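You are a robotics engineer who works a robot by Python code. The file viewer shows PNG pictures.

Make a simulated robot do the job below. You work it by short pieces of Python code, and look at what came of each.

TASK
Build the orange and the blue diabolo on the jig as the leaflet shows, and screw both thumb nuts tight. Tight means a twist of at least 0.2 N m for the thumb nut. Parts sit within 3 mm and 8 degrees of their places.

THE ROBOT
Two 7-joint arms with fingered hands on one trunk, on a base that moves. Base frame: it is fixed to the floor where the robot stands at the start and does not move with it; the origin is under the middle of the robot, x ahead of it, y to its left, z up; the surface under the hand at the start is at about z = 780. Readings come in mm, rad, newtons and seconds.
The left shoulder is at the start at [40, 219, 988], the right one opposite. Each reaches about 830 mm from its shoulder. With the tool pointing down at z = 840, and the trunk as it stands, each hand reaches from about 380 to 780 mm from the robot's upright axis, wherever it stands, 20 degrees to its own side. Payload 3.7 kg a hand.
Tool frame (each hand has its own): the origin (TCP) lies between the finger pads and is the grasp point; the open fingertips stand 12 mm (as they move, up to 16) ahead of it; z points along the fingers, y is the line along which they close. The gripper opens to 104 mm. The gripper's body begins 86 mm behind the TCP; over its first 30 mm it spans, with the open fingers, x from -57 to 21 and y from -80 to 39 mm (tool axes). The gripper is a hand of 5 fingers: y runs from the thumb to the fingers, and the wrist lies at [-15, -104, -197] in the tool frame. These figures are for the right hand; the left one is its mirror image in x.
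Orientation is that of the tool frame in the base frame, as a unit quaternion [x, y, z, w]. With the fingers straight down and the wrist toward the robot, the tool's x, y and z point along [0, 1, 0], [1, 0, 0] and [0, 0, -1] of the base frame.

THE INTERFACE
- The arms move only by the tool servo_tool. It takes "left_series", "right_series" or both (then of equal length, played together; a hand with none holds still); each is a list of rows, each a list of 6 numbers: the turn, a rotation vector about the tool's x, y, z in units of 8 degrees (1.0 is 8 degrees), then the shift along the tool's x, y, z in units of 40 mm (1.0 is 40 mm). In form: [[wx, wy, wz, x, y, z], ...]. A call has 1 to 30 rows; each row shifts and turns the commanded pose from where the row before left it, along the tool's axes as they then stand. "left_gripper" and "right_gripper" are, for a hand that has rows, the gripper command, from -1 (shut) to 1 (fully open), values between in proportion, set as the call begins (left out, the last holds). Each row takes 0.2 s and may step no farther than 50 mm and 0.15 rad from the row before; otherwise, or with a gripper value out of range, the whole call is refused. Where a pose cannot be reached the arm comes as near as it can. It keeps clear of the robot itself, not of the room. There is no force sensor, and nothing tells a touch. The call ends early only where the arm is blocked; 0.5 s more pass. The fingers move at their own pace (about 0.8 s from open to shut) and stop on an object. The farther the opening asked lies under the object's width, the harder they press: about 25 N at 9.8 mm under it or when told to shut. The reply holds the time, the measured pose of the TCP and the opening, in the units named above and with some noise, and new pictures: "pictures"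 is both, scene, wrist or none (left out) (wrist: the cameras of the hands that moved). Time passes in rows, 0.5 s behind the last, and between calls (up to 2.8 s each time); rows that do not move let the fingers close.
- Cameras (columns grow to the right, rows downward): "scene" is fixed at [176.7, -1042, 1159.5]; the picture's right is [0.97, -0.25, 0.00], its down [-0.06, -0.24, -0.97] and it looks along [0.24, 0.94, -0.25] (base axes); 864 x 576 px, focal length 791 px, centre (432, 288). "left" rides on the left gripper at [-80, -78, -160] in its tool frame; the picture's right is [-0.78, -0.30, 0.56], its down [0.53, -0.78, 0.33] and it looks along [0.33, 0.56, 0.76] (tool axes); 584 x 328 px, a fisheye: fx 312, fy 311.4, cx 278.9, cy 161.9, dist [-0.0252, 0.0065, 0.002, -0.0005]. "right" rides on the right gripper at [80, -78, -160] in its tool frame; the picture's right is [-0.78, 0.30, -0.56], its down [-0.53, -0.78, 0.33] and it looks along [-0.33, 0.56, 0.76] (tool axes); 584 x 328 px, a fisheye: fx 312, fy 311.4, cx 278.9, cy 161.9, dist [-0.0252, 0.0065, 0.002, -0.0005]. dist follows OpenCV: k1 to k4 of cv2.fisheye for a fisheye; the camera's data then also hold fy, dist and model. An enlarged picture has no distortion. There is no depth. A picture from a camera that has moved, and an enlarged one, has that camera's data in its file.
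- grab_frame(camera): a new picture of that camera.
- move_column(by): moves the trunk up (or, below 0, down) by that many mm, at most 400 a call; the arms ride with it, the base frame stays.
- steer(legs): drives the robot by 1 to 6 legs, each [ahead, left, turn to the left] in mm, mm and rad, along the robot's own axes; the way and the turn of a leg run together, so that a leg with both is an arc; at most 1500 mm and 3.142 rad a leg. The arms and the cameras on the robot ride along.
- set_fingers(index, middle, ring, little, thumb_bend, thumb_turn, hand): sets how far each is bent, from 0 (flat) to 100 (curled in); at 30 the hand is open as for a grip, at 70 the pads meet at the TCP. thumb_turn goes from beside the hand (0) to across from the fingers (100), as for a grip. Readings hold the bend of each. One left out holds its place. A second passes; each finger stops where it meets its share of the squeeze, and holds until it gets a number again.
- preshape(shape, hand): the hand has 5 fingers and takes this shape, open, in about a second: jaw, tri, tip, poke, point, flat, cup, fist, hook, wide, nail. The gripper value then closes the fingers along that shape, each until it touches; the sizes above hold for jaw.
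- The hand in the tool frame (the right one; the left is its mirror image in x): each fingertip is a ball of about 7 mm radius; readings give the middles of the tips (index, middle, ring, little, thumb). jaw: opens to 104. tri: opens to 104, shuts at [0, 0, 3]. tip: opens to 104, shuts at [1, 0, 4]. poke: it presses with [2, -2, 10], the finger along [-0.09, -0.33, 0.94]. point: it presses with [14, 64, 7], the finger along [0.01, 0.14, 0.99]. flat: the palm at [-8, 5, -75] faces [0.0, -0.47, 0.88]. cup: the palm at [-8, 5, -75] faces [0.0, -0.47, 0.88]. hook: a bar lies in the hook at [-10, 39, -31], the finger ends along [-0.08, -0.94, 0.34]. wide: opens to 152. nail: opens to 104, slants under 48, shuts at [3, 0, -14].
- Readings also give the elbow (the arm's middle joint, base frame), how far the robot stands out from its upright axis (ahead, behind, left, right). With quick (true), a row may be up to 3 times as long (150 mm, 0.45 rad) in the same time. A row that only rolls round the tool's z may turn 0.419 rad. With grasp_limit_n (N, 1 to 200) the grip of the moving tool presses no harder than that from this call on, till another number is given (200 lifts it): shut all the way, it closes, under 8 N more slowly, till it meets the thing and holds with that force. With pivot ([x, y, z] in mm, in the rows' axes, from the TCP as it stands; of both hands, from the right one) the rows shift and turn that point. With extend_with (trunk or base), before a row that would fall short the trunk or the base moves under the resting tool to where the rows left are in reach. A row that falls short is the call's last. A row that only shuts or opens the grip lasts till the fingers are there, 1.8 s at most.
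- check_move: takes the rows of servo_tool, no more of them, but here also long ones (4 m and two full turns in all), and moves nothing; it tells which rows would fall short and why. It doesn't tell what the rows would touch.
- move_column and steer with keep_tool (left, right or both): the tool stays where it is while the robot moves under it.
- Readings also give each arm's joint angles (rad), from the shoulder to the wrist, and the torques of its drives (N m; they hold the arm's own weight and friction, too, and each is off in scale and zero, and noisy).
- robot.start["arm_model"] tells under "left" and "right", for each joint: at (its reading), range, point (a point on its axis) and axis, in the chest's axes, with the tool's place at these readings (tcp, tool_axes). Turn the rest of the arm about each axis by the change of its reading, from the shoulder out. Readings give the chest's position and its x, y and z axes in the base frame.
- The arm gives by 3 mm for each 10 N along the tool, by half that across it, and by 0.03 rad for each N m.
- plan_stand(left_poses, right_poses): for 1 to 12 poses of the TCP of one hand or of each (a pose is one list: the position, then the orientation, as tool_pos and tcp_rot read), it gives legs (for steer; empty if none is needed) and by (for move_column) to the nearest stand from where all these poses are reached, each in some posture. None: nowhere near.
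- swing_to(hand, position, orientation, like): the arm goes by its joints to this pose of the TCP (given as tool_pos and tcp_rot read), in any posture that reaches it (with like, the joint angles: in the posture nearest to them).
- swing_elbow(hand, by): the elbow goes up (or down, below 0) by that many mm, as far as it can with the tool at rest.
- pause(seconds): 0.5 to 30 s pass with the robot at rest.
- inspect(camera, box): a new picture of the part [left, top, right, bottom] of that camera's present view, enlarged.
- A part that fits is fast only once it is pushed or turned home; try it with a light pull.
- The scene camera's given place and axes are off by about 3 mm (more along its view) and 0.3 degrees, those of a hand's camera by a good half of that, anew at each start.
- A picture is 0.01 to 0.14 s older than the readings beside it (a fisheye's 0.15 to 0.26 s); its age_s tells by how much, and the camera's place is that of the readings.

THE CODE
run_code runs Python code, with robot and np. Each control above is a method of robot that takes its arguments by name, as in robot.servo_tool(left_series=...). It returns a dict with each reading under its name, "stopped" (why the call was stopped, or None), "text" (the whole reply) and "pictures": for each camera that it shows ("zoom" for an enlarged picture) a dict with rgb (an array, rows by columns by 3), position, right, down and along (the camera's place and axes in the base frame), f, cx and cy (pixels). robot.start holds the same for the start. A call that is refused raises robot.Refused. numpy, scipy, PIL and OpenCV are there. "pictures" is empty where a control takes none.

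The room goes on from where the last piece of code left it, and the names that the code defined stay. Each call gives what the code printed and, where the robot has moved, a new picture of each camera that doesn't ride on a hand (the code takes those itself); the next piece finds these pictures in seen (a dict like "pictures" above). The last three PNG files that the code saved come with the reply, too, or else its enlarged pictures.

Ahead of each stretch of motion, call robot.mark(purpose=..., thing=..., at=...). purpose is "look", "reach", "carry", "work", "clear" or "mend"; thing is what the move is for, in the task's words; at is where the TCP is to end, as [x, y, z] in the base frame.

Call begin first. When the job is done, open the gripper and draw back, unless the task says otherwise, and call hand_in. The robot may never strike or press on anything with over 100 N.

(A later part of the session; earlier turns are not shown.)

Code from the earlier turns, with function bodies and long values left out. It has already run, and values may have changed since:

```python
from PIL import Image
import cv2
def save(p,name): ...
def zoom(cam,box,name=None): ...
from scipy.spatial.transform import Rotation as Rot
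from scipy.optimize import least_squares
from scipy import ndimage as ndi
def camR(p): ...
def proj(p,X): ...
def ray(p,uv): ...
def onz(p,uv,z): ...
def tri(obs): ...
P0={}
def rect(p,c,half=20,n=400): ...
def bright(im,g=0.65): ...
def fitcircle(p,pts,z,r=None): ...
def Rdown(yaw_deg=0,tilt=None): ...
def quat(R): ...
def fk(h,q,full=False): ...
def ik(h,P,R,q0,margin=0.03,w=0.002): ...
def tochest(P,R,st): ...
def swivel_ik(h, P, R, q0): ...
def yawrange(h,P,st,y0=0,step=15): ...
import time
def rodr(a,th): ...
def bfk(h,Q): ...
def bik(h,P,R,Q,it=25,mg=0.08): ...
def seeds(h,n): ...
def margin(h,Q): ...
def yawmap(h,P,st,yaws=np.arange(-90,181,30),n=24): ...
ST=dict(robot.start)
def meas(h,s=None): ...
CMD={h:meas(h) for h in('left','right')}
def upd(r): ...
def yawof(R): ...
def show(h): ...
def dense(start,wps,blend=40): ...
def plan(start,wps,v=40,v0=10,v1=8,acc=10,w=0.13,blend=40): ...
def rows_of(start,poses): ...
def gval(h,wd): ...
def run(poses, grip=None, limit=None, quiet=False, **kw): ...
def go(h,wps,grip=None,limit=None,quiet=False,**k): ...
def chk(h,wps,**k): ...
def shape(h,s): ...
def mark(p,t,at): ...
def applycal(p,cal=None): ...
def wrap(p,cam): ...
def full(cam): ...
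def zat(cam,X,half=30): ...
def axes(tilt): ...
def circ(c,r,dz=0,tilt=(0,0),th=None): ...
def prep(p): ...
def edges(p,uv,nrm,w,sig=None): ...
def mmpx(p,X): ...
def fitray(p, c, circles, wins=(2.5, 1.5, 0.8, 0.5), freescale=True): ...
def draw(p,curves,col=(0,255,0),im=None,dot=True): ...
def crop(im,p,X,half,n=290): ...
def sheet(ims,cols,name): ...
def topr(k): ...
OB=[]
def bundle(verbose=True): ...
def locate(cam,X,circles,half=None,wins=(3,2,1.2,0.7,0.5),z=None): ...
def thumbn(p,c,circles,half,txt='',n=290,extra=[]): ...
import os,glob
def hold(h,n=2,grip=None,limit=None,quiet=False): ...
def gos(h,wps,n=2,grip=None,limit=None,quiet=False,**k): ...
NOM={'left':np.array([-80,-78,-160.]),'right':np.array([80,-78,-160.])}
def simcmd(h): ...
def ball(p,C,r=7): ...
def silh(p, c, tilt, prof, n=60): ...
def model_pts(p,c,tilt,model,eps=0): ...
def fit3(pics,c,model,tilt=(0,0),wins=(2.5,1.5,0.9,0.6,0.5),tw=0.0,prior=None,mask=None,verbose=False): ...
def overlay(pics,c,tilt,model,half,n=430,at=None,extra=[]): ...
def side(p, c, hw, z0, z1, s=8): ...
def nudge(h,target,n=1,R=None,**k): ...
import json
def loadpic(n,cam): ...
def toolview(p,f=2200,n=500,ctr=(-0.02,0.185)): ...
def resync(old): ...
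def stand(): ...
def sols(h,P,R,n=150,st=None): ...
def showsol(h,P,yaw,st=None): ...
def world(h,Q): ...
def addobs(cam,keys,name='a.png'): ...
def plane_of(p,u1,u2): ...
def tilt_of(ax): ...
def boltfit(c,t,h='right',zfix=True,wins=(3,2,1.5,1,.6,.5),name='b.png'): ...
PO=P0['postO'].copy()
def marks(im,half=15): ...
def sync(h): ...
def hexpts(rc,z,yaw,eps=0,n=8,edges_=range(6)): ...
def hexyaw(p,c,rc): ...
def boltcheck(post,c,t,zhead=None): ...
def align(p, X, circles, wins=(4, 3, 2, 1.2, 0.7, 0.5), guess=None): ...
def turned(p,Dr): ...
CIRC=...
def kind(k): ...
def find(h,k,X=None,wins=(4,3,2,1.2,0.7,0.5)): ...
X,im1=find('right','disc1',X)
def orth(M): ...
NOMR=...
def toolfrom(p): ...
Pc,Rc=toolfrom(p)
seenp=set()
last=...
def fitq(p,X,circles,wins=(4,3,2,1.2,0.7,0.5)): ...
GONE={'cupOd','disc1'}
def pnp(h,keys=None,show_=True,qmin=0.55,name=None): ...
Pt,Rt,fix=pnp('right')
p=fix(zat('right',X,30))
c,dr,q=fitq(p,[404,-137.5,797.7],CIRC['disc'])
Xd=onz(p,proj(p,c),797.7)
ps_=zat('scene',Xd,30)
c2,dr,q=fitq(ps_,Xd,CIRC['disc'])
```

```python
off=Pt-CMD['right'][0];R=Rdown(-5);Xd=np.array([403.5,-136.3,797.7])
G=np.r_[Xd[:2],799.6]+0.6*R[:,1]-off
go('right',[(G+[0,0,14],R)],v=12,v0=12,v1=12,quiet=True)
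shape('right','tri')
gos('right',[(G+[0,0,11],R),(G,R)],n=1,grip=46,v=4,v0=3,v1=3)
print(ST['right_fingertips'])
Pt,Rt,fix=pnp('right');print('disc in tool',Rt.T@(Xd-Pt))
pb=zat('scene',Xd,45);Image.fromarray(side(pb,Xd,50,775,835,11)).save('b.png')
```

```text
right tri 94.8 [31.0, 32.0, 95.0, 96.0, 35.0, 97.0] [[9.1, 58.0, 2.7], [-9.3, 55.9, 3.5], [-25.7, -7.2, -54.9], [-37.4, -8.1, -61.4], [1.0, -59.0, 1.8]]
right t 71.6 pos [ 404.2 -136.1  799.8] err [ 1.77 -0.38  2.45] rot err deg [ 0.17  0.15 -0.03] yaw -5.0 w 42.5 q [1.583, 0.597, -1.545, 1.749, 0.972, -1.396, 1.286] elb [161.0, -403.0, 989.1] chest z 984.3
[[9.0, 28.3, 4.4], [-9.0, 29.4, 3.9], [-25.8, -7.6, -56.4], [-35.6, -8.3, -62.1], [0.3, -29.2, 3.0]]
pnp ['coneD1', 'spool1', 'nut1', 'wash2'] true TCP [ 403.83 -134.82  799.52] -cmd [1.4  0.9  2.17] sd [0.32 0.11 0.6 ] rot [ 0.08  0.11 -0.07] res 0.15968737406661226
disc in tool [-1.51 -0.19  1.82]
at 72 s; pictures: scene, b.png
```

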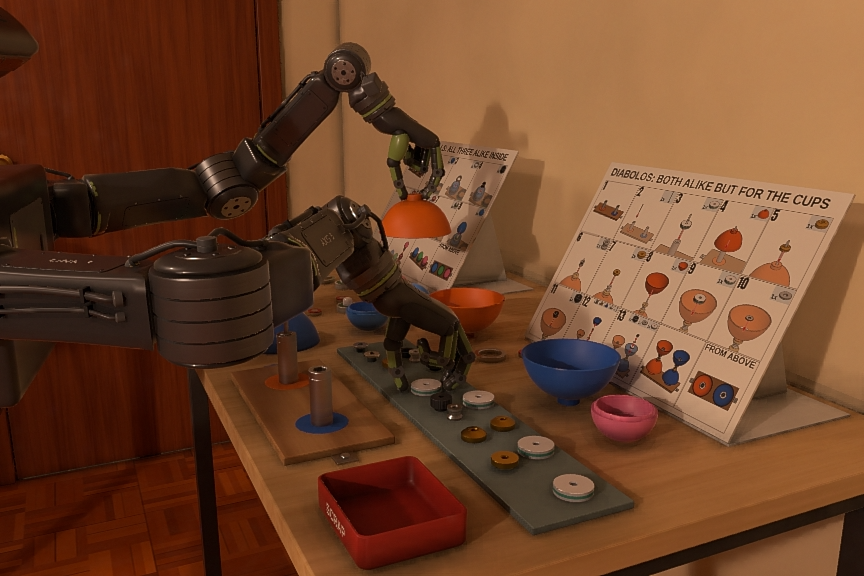

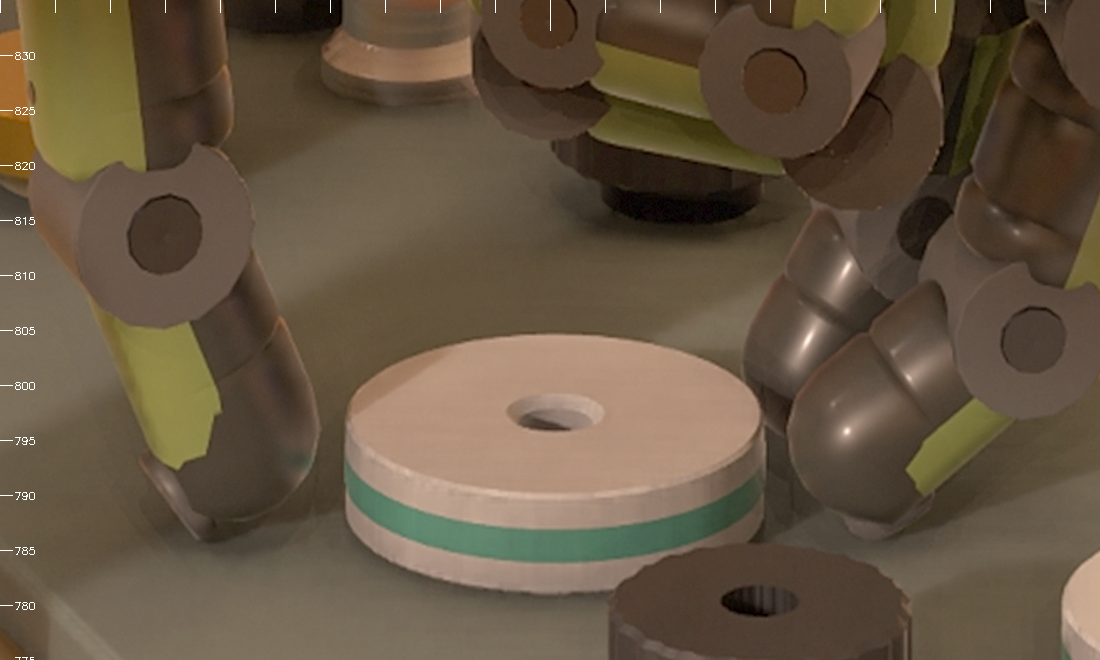

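```python
P,R=CMD['right']
go('right',[(P+[0,0,1.6]-0.8*R[:,0],R)],v=5,quiet=True)
hold('right',4,grip=0,limit=8)
print(ST['right_fingertips'])
pb=zat('scene',Xd,45);a=side(pb,Xd,40,780,825,10)
mark('carry','white disc',PO+[0,0,35])
P,R=CMD['right']
gos('right',[(P+[0,0,9],R)],n=4,v=5,v0=4,v1=5,acc=4)
print(ST['right_fingertips'])
pb=zat('scene',Xd,45);sheet([a,side(pb,Xd,40,780,825,10)],1,'b.png')
Image.fromarray(toolview(zat('right',meas('right')[0],35),ctr=(-0.02,0.185),n=430,f=1300)).save('a.png')
```

```text
right t 73.6 pos [ 403.8 -136.3  800.4] err [1.44 0.21 1.45] rot err deg [0.17 0.15 0.06] yaw -4.9 w 31.0 q [1.583, 0.602, -1.545, 1.756, 0.972, -1.398, 1.288] elb [157.9, -404.8, 989.2] chest z 984.3
[[8.8, 19.8, 4.0], [-9.2, 20.8, 4.8], [-24.7, -7.1, -57.2], [-36.4, -7.8, -62.9], [-0.2, -26.5, 2.6]]
right t 75.2 pos [ 402.4 -137.6  808.8] err [ 0.04 -1.09  0.85] rot err deg [ 0.17  0.15 -0.03] yaw -5.0 w 30.1 q [1.597, 0.604, -1.532, 1.756, 0.986, -1.412, 1.276] elb [159.9, -402.9, 992.3] chest z 985.2
[[8.8, 19.8, 4.0], [-9.2, 20.8, 4.8], [-25.0, -4.9, -66.7], [-37.3, -6.9, -69.6], [-0.2, -26.5, 2.6]]
at 75 s; pictures: scene, b.png, a.png
```

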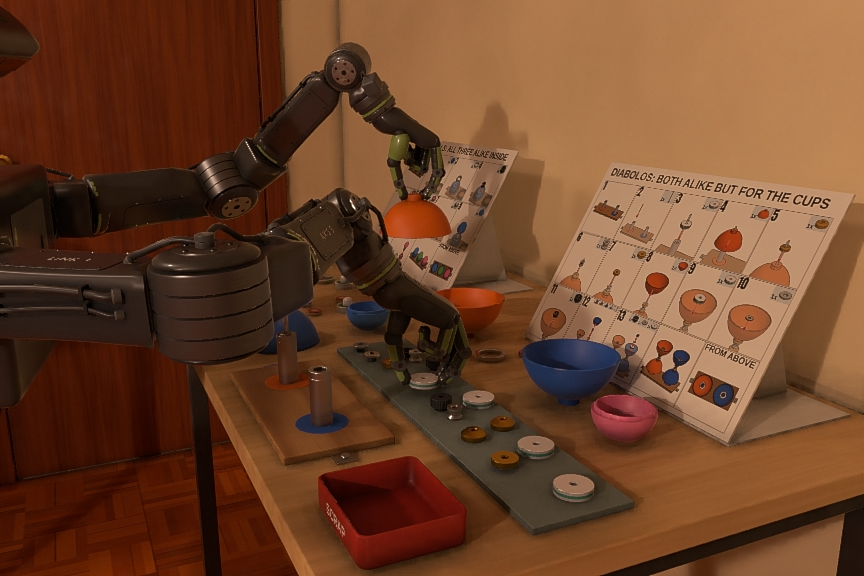

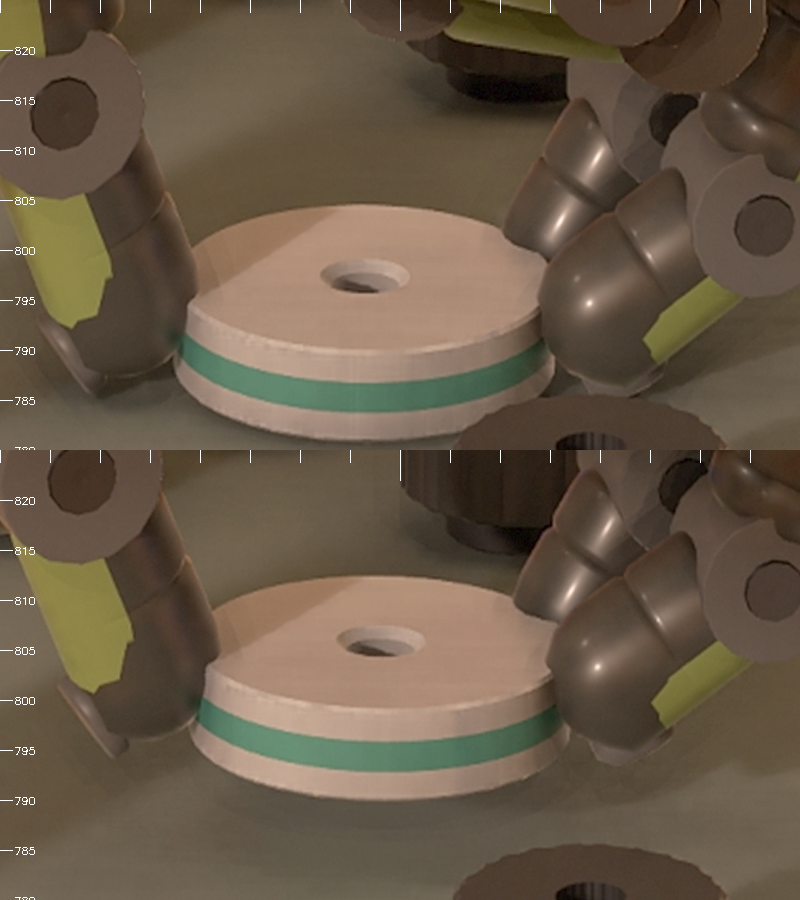

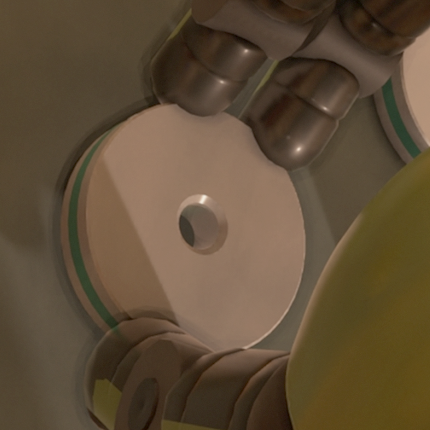

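```python
P,R=CMD['right'];Rw=Rdown(30)
H=np.r_[PO[:2],967.]+2.0*Rw[:,1]
gos('right',[(P+[-10,5,70],Rdown(0)),(H+[55,-20,22],Rdown(25),45),(H+[0,0,14],Rw,12),(H,Rw)],n=4,v=40,v0=10,v1=5,acc=10)
print(ST['right_fingertips'])
def cyl(r,z0,z1,hole=4.4,bottom=True):
    m=[dict(t='c',r=r,z=z1,n=70),dict(t='c',r=hole,z=0,n=30),dict(t='s',r=r,z0=z0+.7,z1=z1-.7,n=8,cam='scene')]
    if bottom: m.append(dict(t='c',r=r,z=z0,arc='near',n=35))
    return m
MODEL={'disc':cyl(19,-8.7,-0.2),'coneD':cyl(14,-6,-0.2,4.5),'coneU':cyl(14,-9.8,-4,4.5),'spool':[dict(t='c',r=9,z=-0.2,n=60),dict(t='c',r=4.3,z=0,n=30),dict(t='c',r=9,z=-13.8,arc='near',n=30),dict(t='s',r=6.8,z0=-9,z1=-5.5,n=5,cam='scene')],
 'wash':cyl(11,-1.8,-0.2,4.0),'nut':cyl(12.8,-11,-0.2,3.3)+[dict(t='c',r=8,z=-15.4,arc='near',n=20,cam='scene')]}
HGT={'disc':9,'coneD':10,'coneU':10,'spool':14,'wash':2,'nut':15.6}
ZTIP=948.0
def boltnow(h,post,zlo,zhi=ZTIP-3,fix=None,c0=None):
    # bolt axis from the bare shaft between zlo and zhi
    mid=np.r_[post[:2],(zlo+zhi)/2];half=(zhi-zlo)/2+14
    pa=zat(h,mid,half);pb=zat('scene',mid,half)
    if fix: pa=fix(pa)
    m=[]
    if zlo<927: m.append(dict(t='s',r=3,z0=zlo-ZTIP,z1=min(zhi,927)-ZTIP,n=30))
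    if zhi>929: m.append(dict(t='s',r=2.8,z0=max(zlo,929)-ZTIP,z1=zhi-ZTIP,n=20))
    return pa,pb,m
def heldfit(h,kd,guess,fix=None,wins=(3,2,1.5,1,.6,.5),tilt=(0,0)):
    r=MODEL[kd][0]['r'];pa=zat(h,guess,r+14);pb=zat('scene',guess-[0,0,5],r+10)
    if fix: pa=fix(pa)
    c,t,q=fit3([pa,pb],guess,MODEL[kd],tilt=tilt,wins=wins);return c,t,q,pa,pb
def postfix(h,post):
    pc=zat(h,post,25);Dr,e,cc=align(pc,post,[(12.4,0)]);print('post seen off by',onz(pc,proj(pc,cc),post[2])-post)
    return lambda p:turned(p,Dr)
P,R=meas('right')
fx=postfix('right',PO)
pa,pb,m=boltnow('right',PO,860,fix=fx)
bc,bt,q=fit3([pa,pb],np.r_[PO[:2],ZTIP],m,prior=[.02,.02,50,.3,.3]);print('bolt tip',bc,np.degrees(bt),q,'foot',bc-92*axes(bt)[:,2]-PO)
c,t,q,pc,pd=heldfit('right','disc',P+R@[0,-2,3],fx);print('disc',c,np.degrees(t),q,'in tool',R.T@(c-P));bot=c-9*axes(t)[:,2];print('offset',bot-bc)
sheet(overlay([pa,pb],bc,bt,m,55,at=bc-[0,0,35])+overlay([pc,pd],c,t,MODEL['disc'],32),2,'a.png')
```

```text
right t 78.5 pos [241.2 -63.7 966.6] err [ 0.81 -0.49 -0.4 ] rot err deg [ 0.02  0.26 -0.26] yaw 29.7 w 29.9 q [1.866, 0.613, -1.241, 2.087, 1.492, -1.524, 0.997] elb [141.8, -405.6, 1073.3] chest z 986.7
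[[8.8, 19.8, 4.0], [-9.2, 20.8, 4.8], [-25.0, -4.9, -66.7], [-37.3, -6.9, -69.6], [-0.3, -24.9, 2.9]]
post seen off by [-1.06  0.12  0.  ]
bolt tip [238.77 -64.47 948.  ] [ 0.2  -0.12] [0.5, 0.67] foot [0.3  0.07 0.8 ]
disc [239.77 -65.77 964.63] [3.07 1.13] [0.38, 0.35] in tool [-1.09 -2.26  1.97]
offset [ 0.82 -0.82  7.65]
at 79 s; pictures: scene, a.png
```

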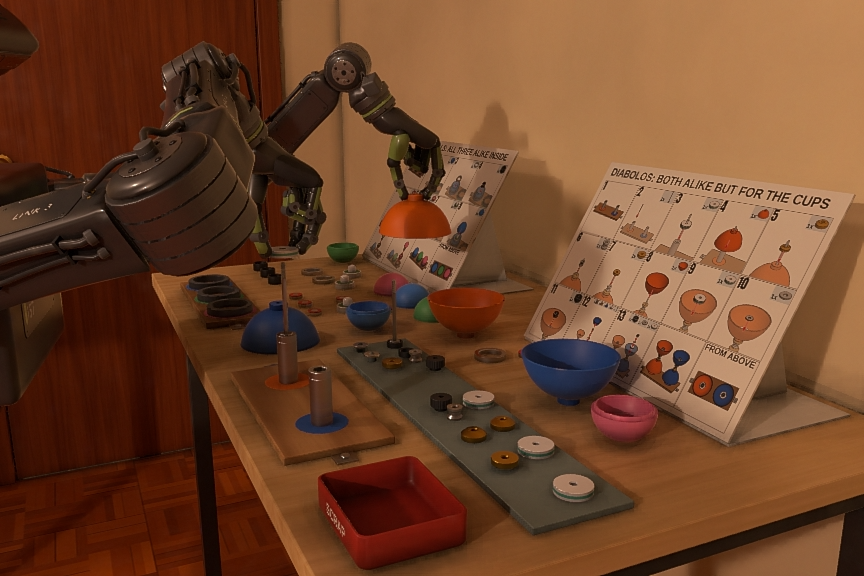

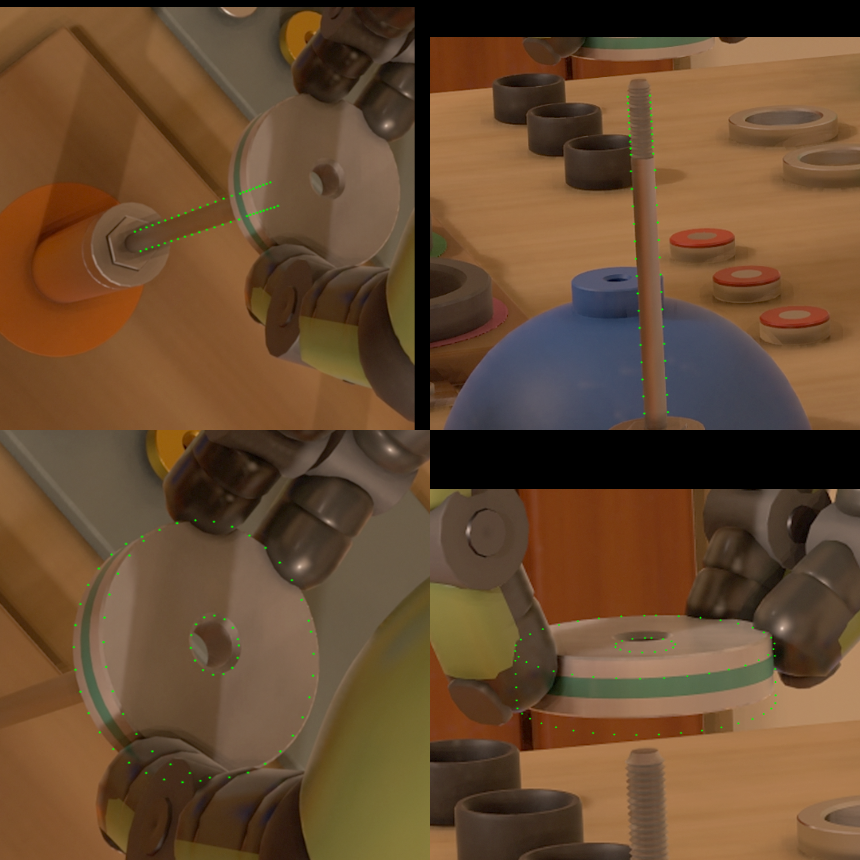

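```python
def grads(p):
    if '_gx' not in p:
        g=prep(p);p['_gx']=cv2.Sobel(g,cv2.CV_32F,1,0)/8;p['_gy']=cv2.Sobel(g,cv2.CV_32F,0,1)/8
    return p['_gx'],p['_gy']
def coarse(p,c,tilt,model,rng_=4.0,step=0.15):
    gx,gy=grads(p);uv=proj(p,model_pts(p,c,tilt,model));tn=proj(p,model_pts(p,c,tilt,model,1))-uv;tn/=np.linalg.norm(tn,axis=1)[:,None]+1e-12;nr=np.c_[tn[:,1],-tn[:,0]]
    s=mmpx(p,c);g=np.arange(-rng_,rng_+1e-6,step)*s;DX,DY=np.meshgrid(g,g);d=np.c_[DX.ravel(),DY.ravel()]
    U=(d[:,None,:]+uv[None]-0.5).astype(np.float32)
    ax_=cv2.remap(gx,U[...,0],U[...,1],cv2.INTER_LINEAR);ay_=cv2.remap(gy,U[...,0],U[...,1],cv2.INTER_LINEAR)
    n_=np.linalg.norm(ax_*nr[None,:,0,None]+ay_*nr[None,:,1,None],axis=2);t_=np.linalg.norm(ax_*tn[None,:,0,None]+ay_*tn[None,:,1,None],axis=2)
    sc=np.tanh(np.maximum(n_-1.0*t_,0)/5).mean(1);sc=ndi.gaussian_filter(sc.reshape(DX.shape),0.8).ravel();i=sc.argmax()
    return proj(p,c)+d[i],sc[i]
def fitpart(pics,guess,model,tilts=[(0,0)],rng_=4.0,**k):
    best=None
    for tl in tilts:
        o=[coarse(p,guess,tl,model,rng_) for p in pics];X,res=tri([(p,u) for p,(u,s) in zip(pics,o)]);sc=sum(s for u,s in o)-0.05*res.max()
        if best is None or sc>best[0]: best=(sc,X,tl,res)
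    c,t,q=fit3(pics,best[1],model,tilt=best[2],wins=(1.0,0.8,0.6,0.5),**k)
    return c,t,q+[round(float(best[3].max()),2)]
TILTS=[(0,0)]+[(a,b) for a in(-.045,0,.045) for b in(-.045,0,.045) if a or b]
def heldfit(h,kd,guess,fix=None,tilts=TILTS,rng_=4.0):
    r=MODEL[kd][0]['r'];pa=zat(h,guess,r+14);pb=zat('scene',guess-[0,0,5],r+12)
    if fix: pa=fix(pa)
    c,t,q=fitpart([pa,pb],guess,MODEL[kd],tilts,rng_);return c,t,q,pa,pb
t0=time.time()
c,t,q,pc,pd=heldfit('right','disc',P+R@[0,-2,2],fx);print('disc',c,np.degrees(t),q,'in tool',R.T@(c-P),time.time()-t0);bot=c-9*axes(t)[:,2];print('offset',bot-bc)
sheet(overlay([pc,pd],c,t,MODEL['disc'],32,n=600,extra=[circ(bc,2)]),2,'a.png')
```

```text
disc [239.25 -65.35 965.91] [-1.17  0.45] [0.58, 0.55, 0.18] in tool [-0.47 -2.51  0.7 ] 4.488461017608643
offset [ 0.41 -1.07  8.91]
at 79 s; pictures: a.png
```

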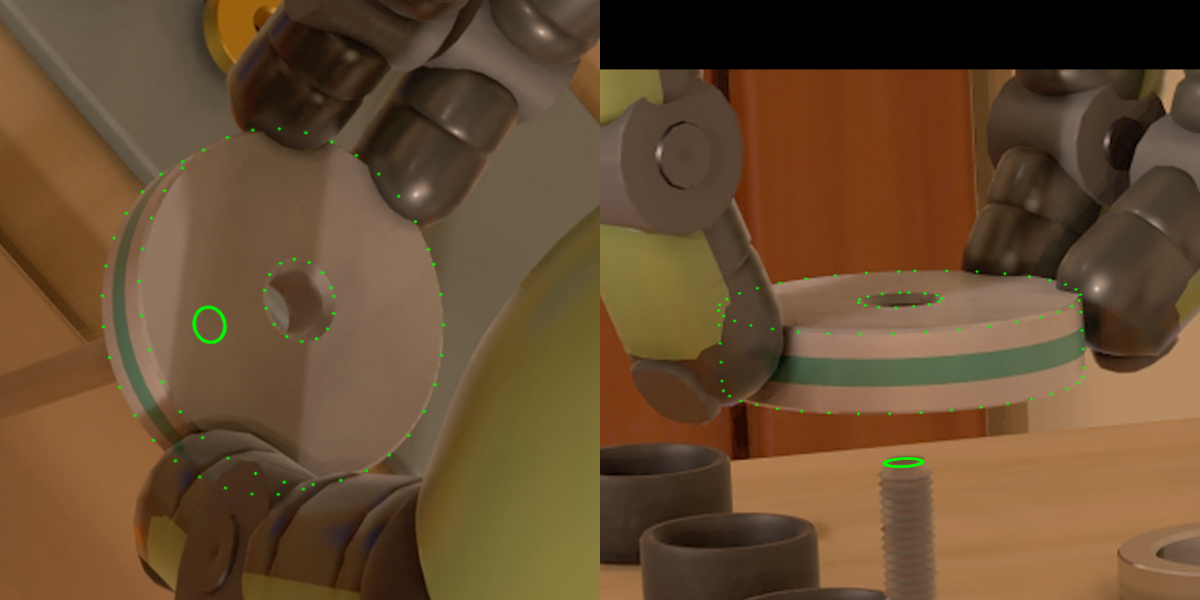

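```python
def rel(h,d,n=4,**k):
    P,R=CMD[h];wps=[(P+np.array(x,float),R,3) for x in (d if np.ndim(d)>1 else [d])];return gos(h,wps,n=n,**k)
rel('right',[[-0.2,1.0,-5],[-0.2,1.0,-19]],n=0,v=4,v0=4,v1=4)
pc=zat('right',c-[0,0,19],33);pd=zat('scene',c-[0,0,22],30)
sheet([bright(pc['rgb']),bright(pd['rgb'])[:,140:724]],2,'a.png')
```

```text
right t 79.8 pos [240.6 -62.3 948. ] err [ 0.41 -0.09  0.  ] rot err deg [ 0.02  0.26 -0.26] yaw 29.7 w 29.9 q [1.845, 0.623, -1.279, 2.126, 1.454, -1.491, 1.023] elb [142.7, -409.3, 1065.9] chest z 986.6
at 80 s; pictures: scene, a.png
```

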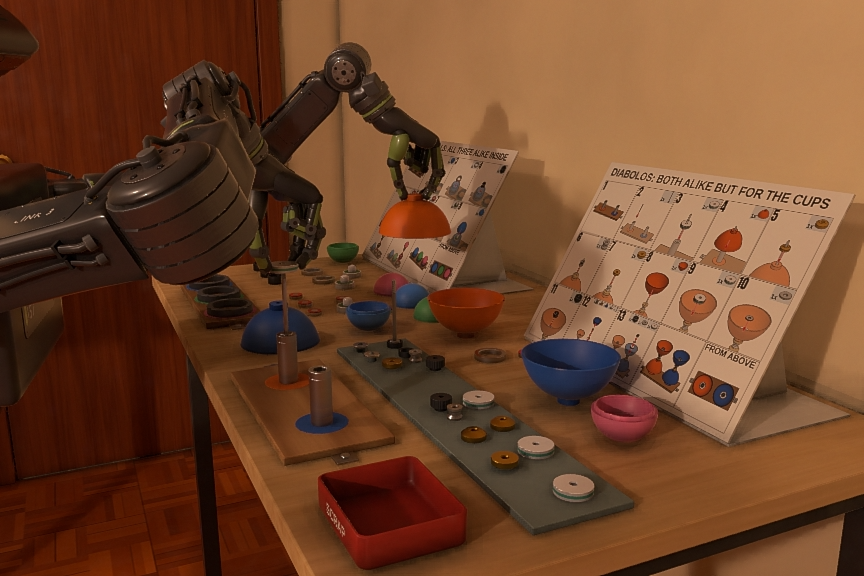

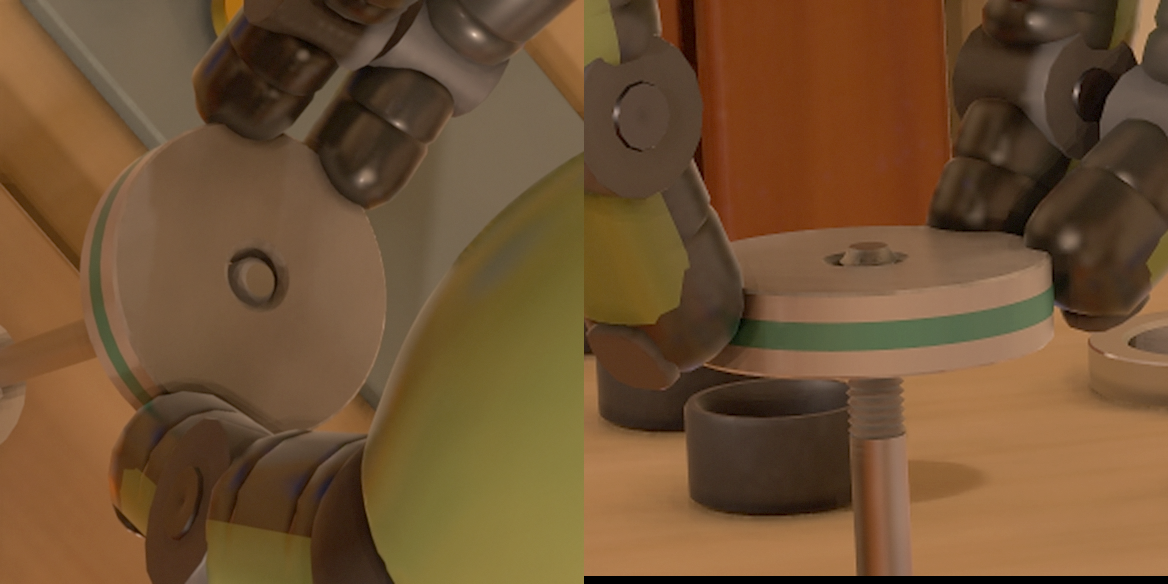

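```python
rel('right',[0,0,-66],n=0,v=20,v0=8,v1=8,acc=8)
mark('clear','white disc',CMD['right'][0]+[0,0,90])
hold('right',2,grip=48)
pd=zat('scene',PO+[0,0,45],60);Image.fromarray(side(pd,PO,50,840,960,6)).save('a.png')
Rl=Rdown(-40)
print(chk('left',[([380,110,1030],Rdown(-20)),(PO+[0,0,175],Rl),(PO+[0,0,60],Rl)]))
print(chk('right',[(CMD['right'][0]+[0,0,90],Rw),([360,-230,960],Rdown(20)),(P0['coneU1']+[0,0,30],Rdown(10))]))
```

```text
right t 81.3 pos [240.7 -61.5 882.1] err [0.51 0.71 0.1 ] rot err deg [ 0.02  0.26 -0.26] yaw 29.7 w 30.3 q [1.714, 0.649, -1.363, 2.225, 1.278, -1.422, 1.086] elb [147.6, -416.5, 1027.8] chest z 986.6
right t 83.1 pos [240.5 -61.5 881.9] err [ 0.31  0.71 -0.1 ] rot err deg [ 0.02  0.26 -0.26] yaw 29.7 w 47.6 q [1.714, 0.649, -1.363, 2.227, 1.276, -1.422, 1.087] elb [147.6, -416.5, 1027.8] chest z 986.6
every row is in reach
left fingertips at the last pose, as now bent (base frame): [[244.0, -79.0, 911.0], [254.0, -65.0, 912.0], [252.0, -42.0, 980.0], [259.0, -32.0, 986.0], [222.0, -50.0, 912.0]]
every row is in reach
right fingertips at the last pose, as now bent (base frame): [[449.0, -271.0, 824.0], [452.0, -289.0, 824.0], [417.0, -311.0, 884.0], [418.0, -323.0, 890.0], [388.0, -291.0, 825.0]]
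at 83 s; pictures: scene, a.png
```

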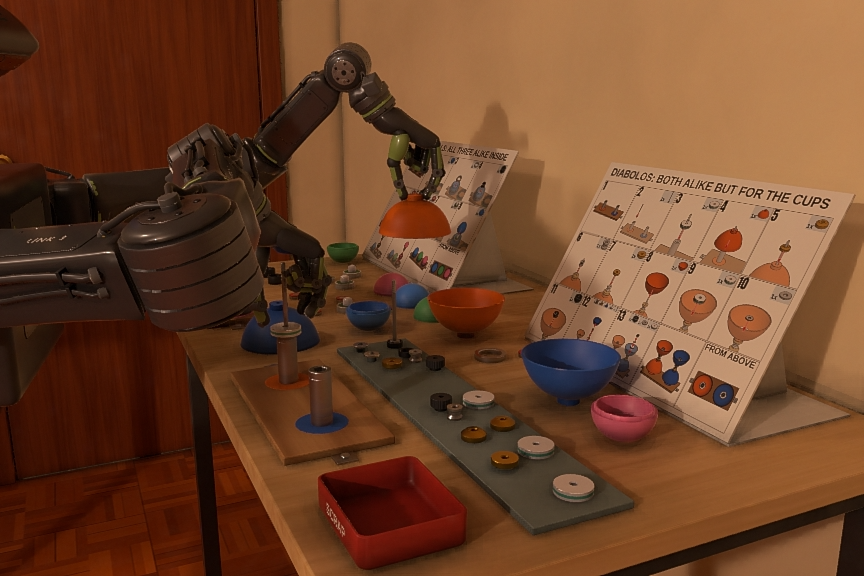

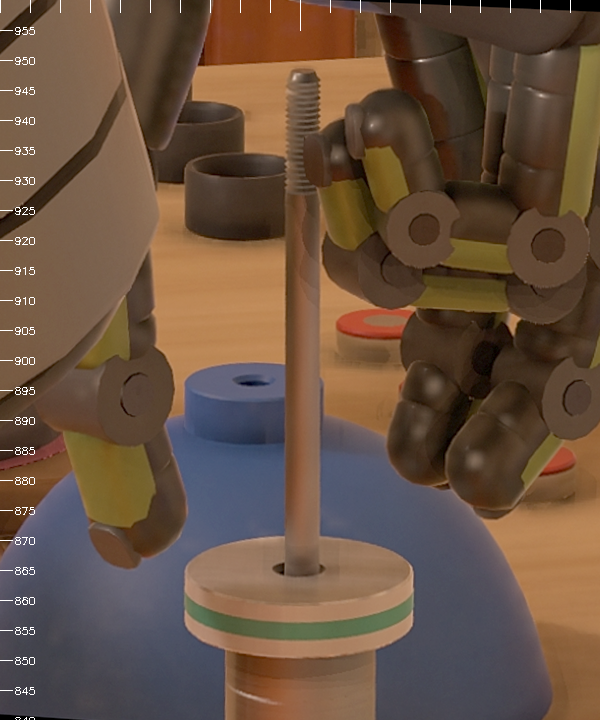

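```python
print(sync('left'),sync('right'))
Pr=CMD['right'][0]
pr=plan(CMD['right'],[(Pr+[0,0,112],Rw,25),([385,-280,1010],Rdown(20))],v=40)
Hl=np.r_[PO[:2],1026.]+2.5*Rl[:,1]
pl_=plan(CMD['left'],[([380,110,1036],Rdown(-20)),(Hl,Rl)],v=32,v0=6,acc=7,v1=5)
pl_=[CMD['left']]*4+pl_+[pl_[-1]]*4
mark('carry','orange cup (mouth down)',PO+[0,0,30])
run({'right':pr,'left':pl_})
print(ST['left_fingertips'])
save(full('left'),'a.png')
```

```text
[0.18 0.18 0.14] [ 0.52 -0.86  0.18]
right t 88.6 pos [ 383.3 -281.4 1010.2] err [-1.7 -1.4  0.2] rot err deg [0.07 0.09 0.04] yaw 20.0 w 47.6 q [1.848, 0.899, -1.239, 1.527, 1.534, -1.508, 0.304] elb [90.3, -474.0, 1054.2] chest z 988.9
left t 88.6 pos [ 241.2  -66.5 1025.5] err [ 0.62 -0.68 -0.5 ] rot err deg [ 0.26 -0.01 -0.1 ] yaw -40.1 w 18.4 q [1.782, 0.248, -0.99, 1.803, 1.417, -1.723, 0.834] elb [186.4, 256.5, 1067.8] chest z 988.9
[[-8.6, 13.9, 4.3], [8.4, 11.1, 3.2], [24.5, -4.1, -64.6], [36.4, -5.0, -71.1], [1.4, -22.3, 2.3]]
at 89 s; pictures: scene, a.png
```

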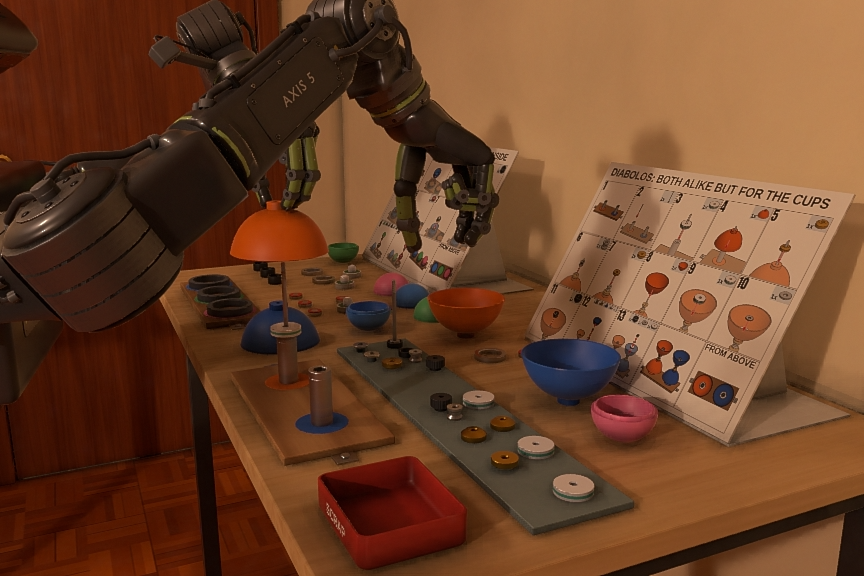

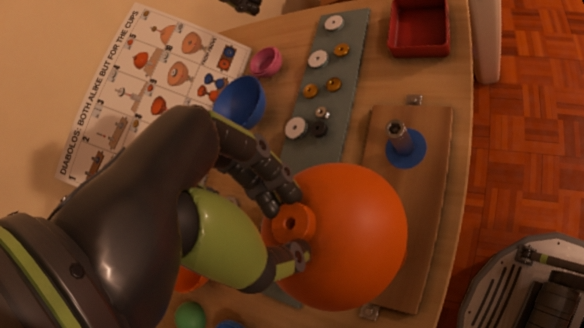

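```python
Pt,Rt,fx=pnp('left',name='b.png')
M_dome=[dict(t='c',r=60,z=-62,arc=(-1.3,1.3),n=90),dict(t='c',r=14,z=0,cam='hand',n=50),dict(t='c',r=4.5,z=0,cam='hand',n=30),dict(t='c',r=14,z=-9,arc='near',n=20),dict(t='s',r=14,z0=-8,z1=-1,n=6,cam='scene')]
def domefit(h,guess,fx,tilts):
    pa=fx(zat(h,guess-[0,0,25],72));pb=zat('scene',guess-[0,0,35],52);pc=fx(zat(h,guess,28))
    c,t,q=fitpart([pa,pb],guess,M_dome,tilts,rng_=5)
    c,t,q2=fit3([pa,pb,pc],c,M_dome,tilt=t,wins=(1.0,0.8,0.6,0.5))
    sheet(overlay([pa,pb],c,t,M_dome,72,at=c-[0,0,28],n=500)+overlay([pc],c,t,M_dome,25,n=500),3,'a.png');return c,t,q+q2
c,t,q=domefit('left',Pt+Rt@[1.5,-2.5,3],fx,[(a,b) for a in(-.02,.02,.06) for b in(-.02,.02,.06)])
print('dome',c,np.degrees(t),q,'in tool',Rt.T@(c-Pt),'hole bottom',c-12*axes(t)[:,2])
pb=zat('scene',PO+[0,0,55],50);Image.fromarray(side(pb,PO,20,850,960,7)).save('c.png')
bc,bt,q=fit3([pb],np.r_[PO[:2],ZTIP],[dict(t='s',r=3,z0=-80,z1=-22,n=40),dict(t='s',r=2.8,z0=-19,z1=-4,n=15)],prior=[.02,20,50,300,.3]);print(bc,np.degrees(bt),q)
```

```text
pnp ['disc2', 'disc3', 'coneD2', 'spool2', 'nut2', 'postB'] true TCP [ 240.5   -66.64 1027.46] -cmd [-0.08 -0.82  1.46] sd [0.42 0.42 0.86] rot [-0.3   0.1   0.07] res 0.2926978739033359
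dome [ 237.58  -64.79 1024.42] [-0.71  1.58] [0.53, 0.48, 0.23, 0.51, 0.49, 0.23] in tool [-0.45 -3.41  3.05] hole bottom [ 237.25  -64.94 1012.43]
[239.04 -64.21 948.  ] [0.   0.06] [0.79]
at 89 s; pictures: b.png, a.png, c.png
```

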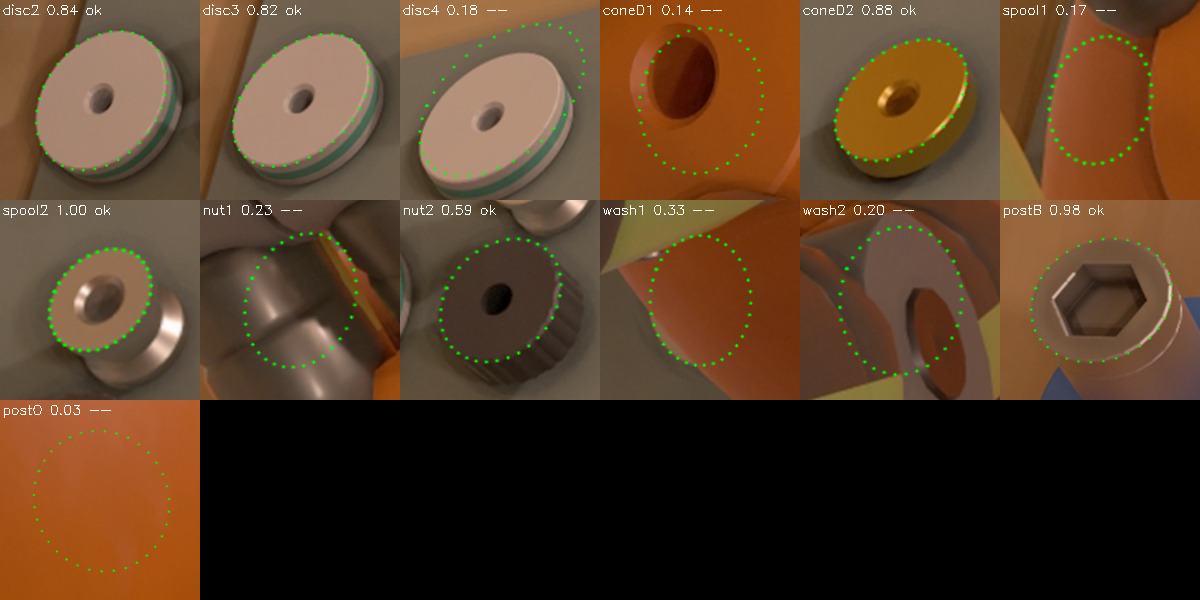

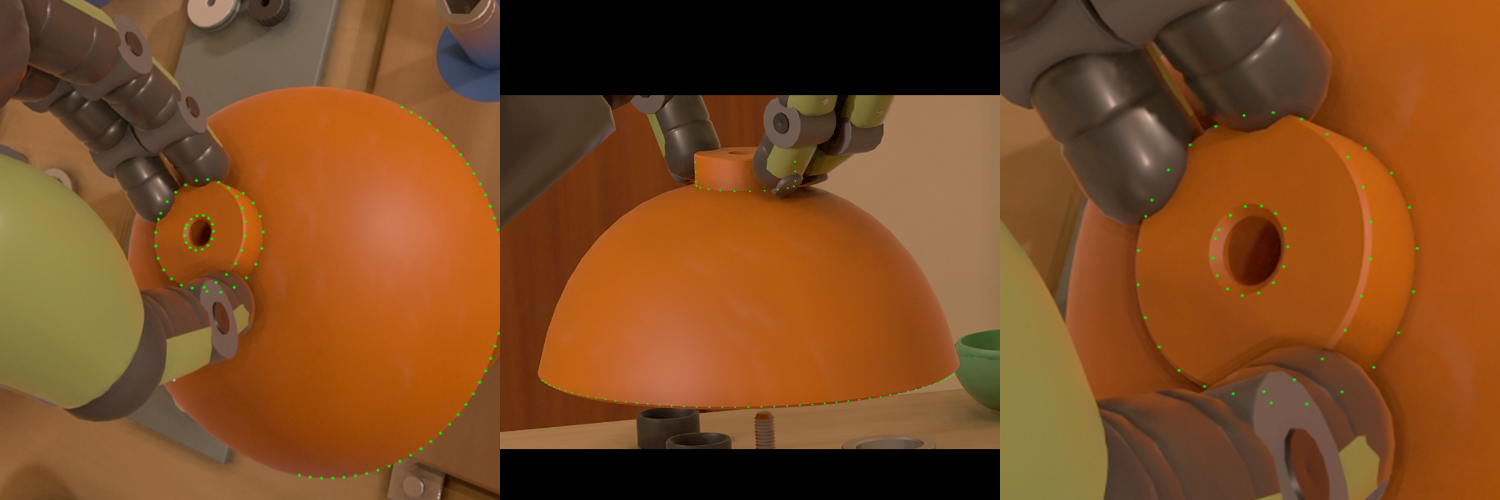

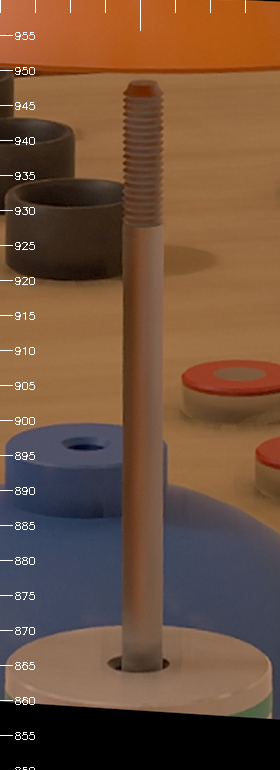

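```python
def corrected(h,pivot,tilt,target,Pt):
    # command that brings the point pivot (now) to target, with the tilt taken out
    D=axes(tilt).T;P,R=CMD[h];return (P+(np.asarray(target)+D@(Pt-pivot)-Pt),D@R)
TIP=np.array([239.0,-64.3,ZTIP]);hb=c-12*axes(t)[:,2]
Pn,Rn=corrected('left',hb,t,TIP+[0,0,6],Pt)
gos('left',[(Pn+[0,0,35],Rn),(Pn,Rn)],n=4,v=20,v0=6,v1=4,acc=6)
Pt,Rt,fx=pnp('left')
c,t,q=domefit('left',TIP+[0,0,18],fx,[(0,0)])
print('dome',c,np.degrees(t),q,'in tool',Rt.T@(c-Pt),'offset',c-12*axes(t)[:,2]-TIP)
```

```text
left t 90.6 pos [242.4 -64.1 967.2] err [ 0.49  1.26 -0.44] rot err deg [-0.29  0.13  0.05] yaw -40.0 w 19.6 q [1.667, 0.291, -1.061, 1.941, 1.302, -1.658, 0.878] elb [190.6, 272.3, 1029.7] chest z 988.9
pnp ['disc2', 'disc3', 'coneD2', 'spool2', 'nut2', 'postB'] true TCP [243.79 -65.23 968.14] -cmd [1.88 0.14 0.51] sd [0.39 0.36 0.74] rot [0.15 0.17 0.17] res 0.1835607981782772
dome [240.94 -63.48 965.84] [ 1.08 -0.26] [0.61, 0.8, 0.48, 0.65, 0.6, 0.27] in tool [-0.54 -3.33  2.25] offset [1.99 1.05 5.84]
at 91 s; pictures: scene, a.png
```

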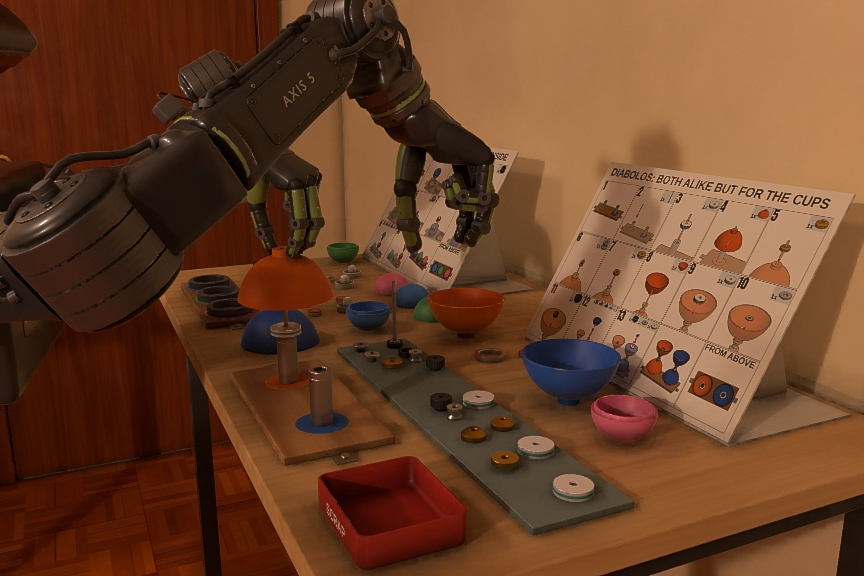

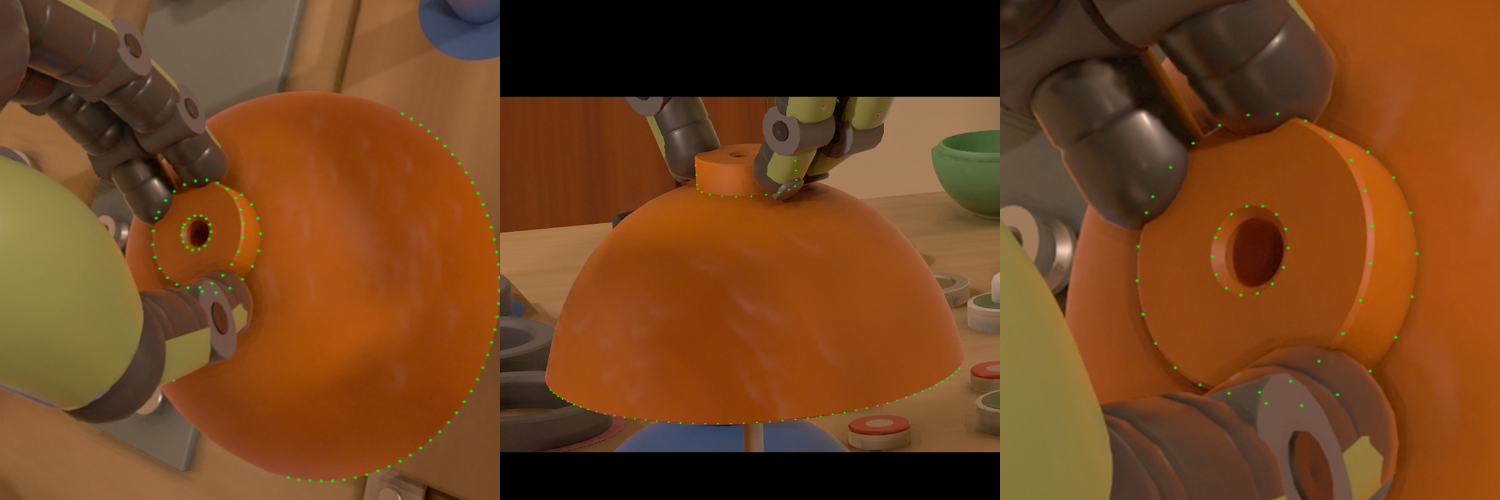

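```python
rel('left',[-2.0,-1.0,-3],n=4,v=5)
Pt,Rt,fx=pnp('left')
c,t,q=domefit('left',TIP+[0,0,15],fx,[(0.015,0)])
print('dome',c,np.degrees(t),q,'in tool',Rt.T@(c-Pt),'offset',c-12*axes(t)[:,2]-TIP)
```

```text
left t 91.7 pos [241.4 -65.8 963.1] err [ 1.49  0.56 -1.54] rot err deg [-0.29  0.13  0.05] yaw -40.0 w 19.6 q [1.663, 0.288, -1.065, 1.951, 1.297, -1.658, 0.888] elb [193.3, 272.7, 1027.2] chest z 988.9
pnp ['disc2', 'disc3', 'coneD2', 'spool2', 'nut2', 'postB'] true TCP [241.51 -66.57 965.06] -cmd [ 1.6  -0.21  0.43] sd [0.39 0.36 0.74] rot [0.19 0.15 0.28] res 0.15677324062018272
dome [238.51 -64.88 962.83] [ 1.09 -0.4 ] [0.6, 0.71, 0.26, 0.66, 0.53, 0.25] in tool [-0.67 -3.41  2.18] offset [-0.4  -0.35  2.83]
at 92 s; pictures: scene, a.png
```

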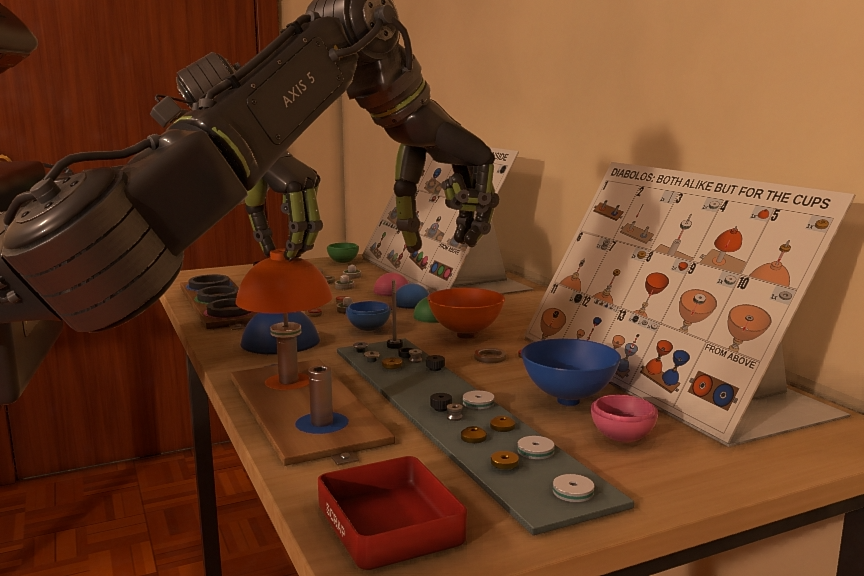

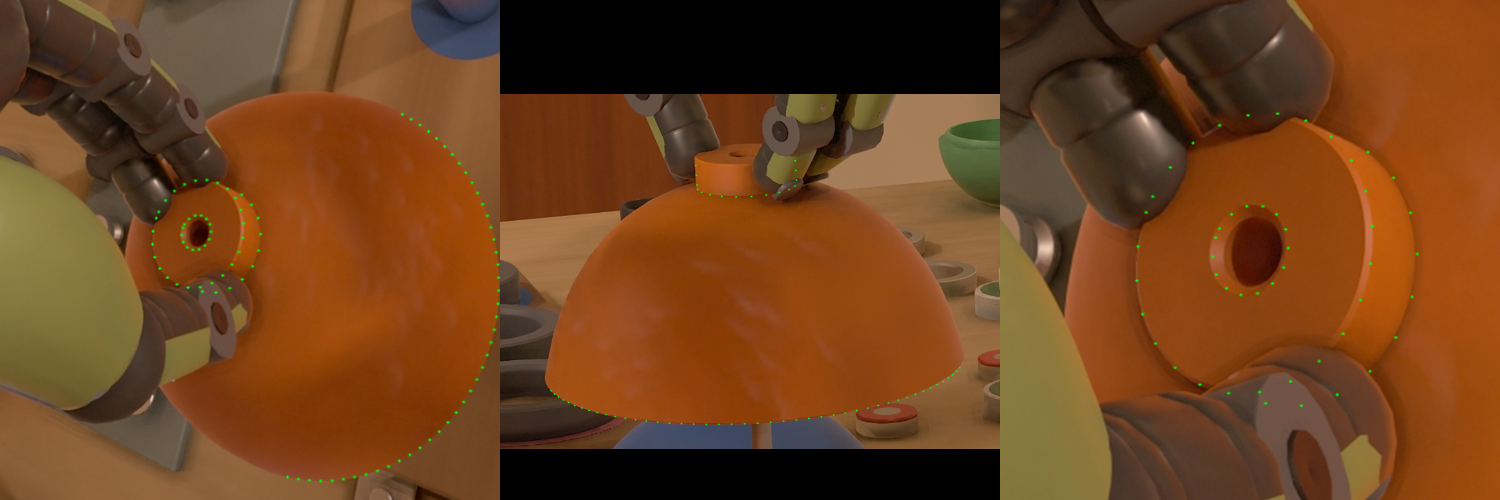

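```python
rel('left',[0.3,0.3,-9],n=0,v=3.5,v0=3,v1=3)
pc=zat('left',meas('left')[0],30);pd=zat('scene',TIP-[0,0,25],55)
sheet([toolview(pc,ctr=(0.02,0.185),n=430,f=1700),side(pd,TIP,66,870,970,5)],2,'a.png');print(ST['left_fingertips'])
```

```text
left t 92.6 pos [241. -65. 955.] err [ 0.79  1.06 -0.64] rot err deg [-0.18  0.18 -0.1 ] yaw -40.1 w 19.6 q [1.646, 0.297, -1.075, 1.97, 1.281, -1.649, 0.894] elb [193.9, 276.1, 1023.7] chest z 988.9
[[-8.6, 13.9, 4.3], [9.2, 12.2, 3.6], [24.5, -4.1, -64.6], [36.4, -5.0, -71.1], [0.1, -21.9, 2.7]]
at 93 s; pictures: scene, a.png
```

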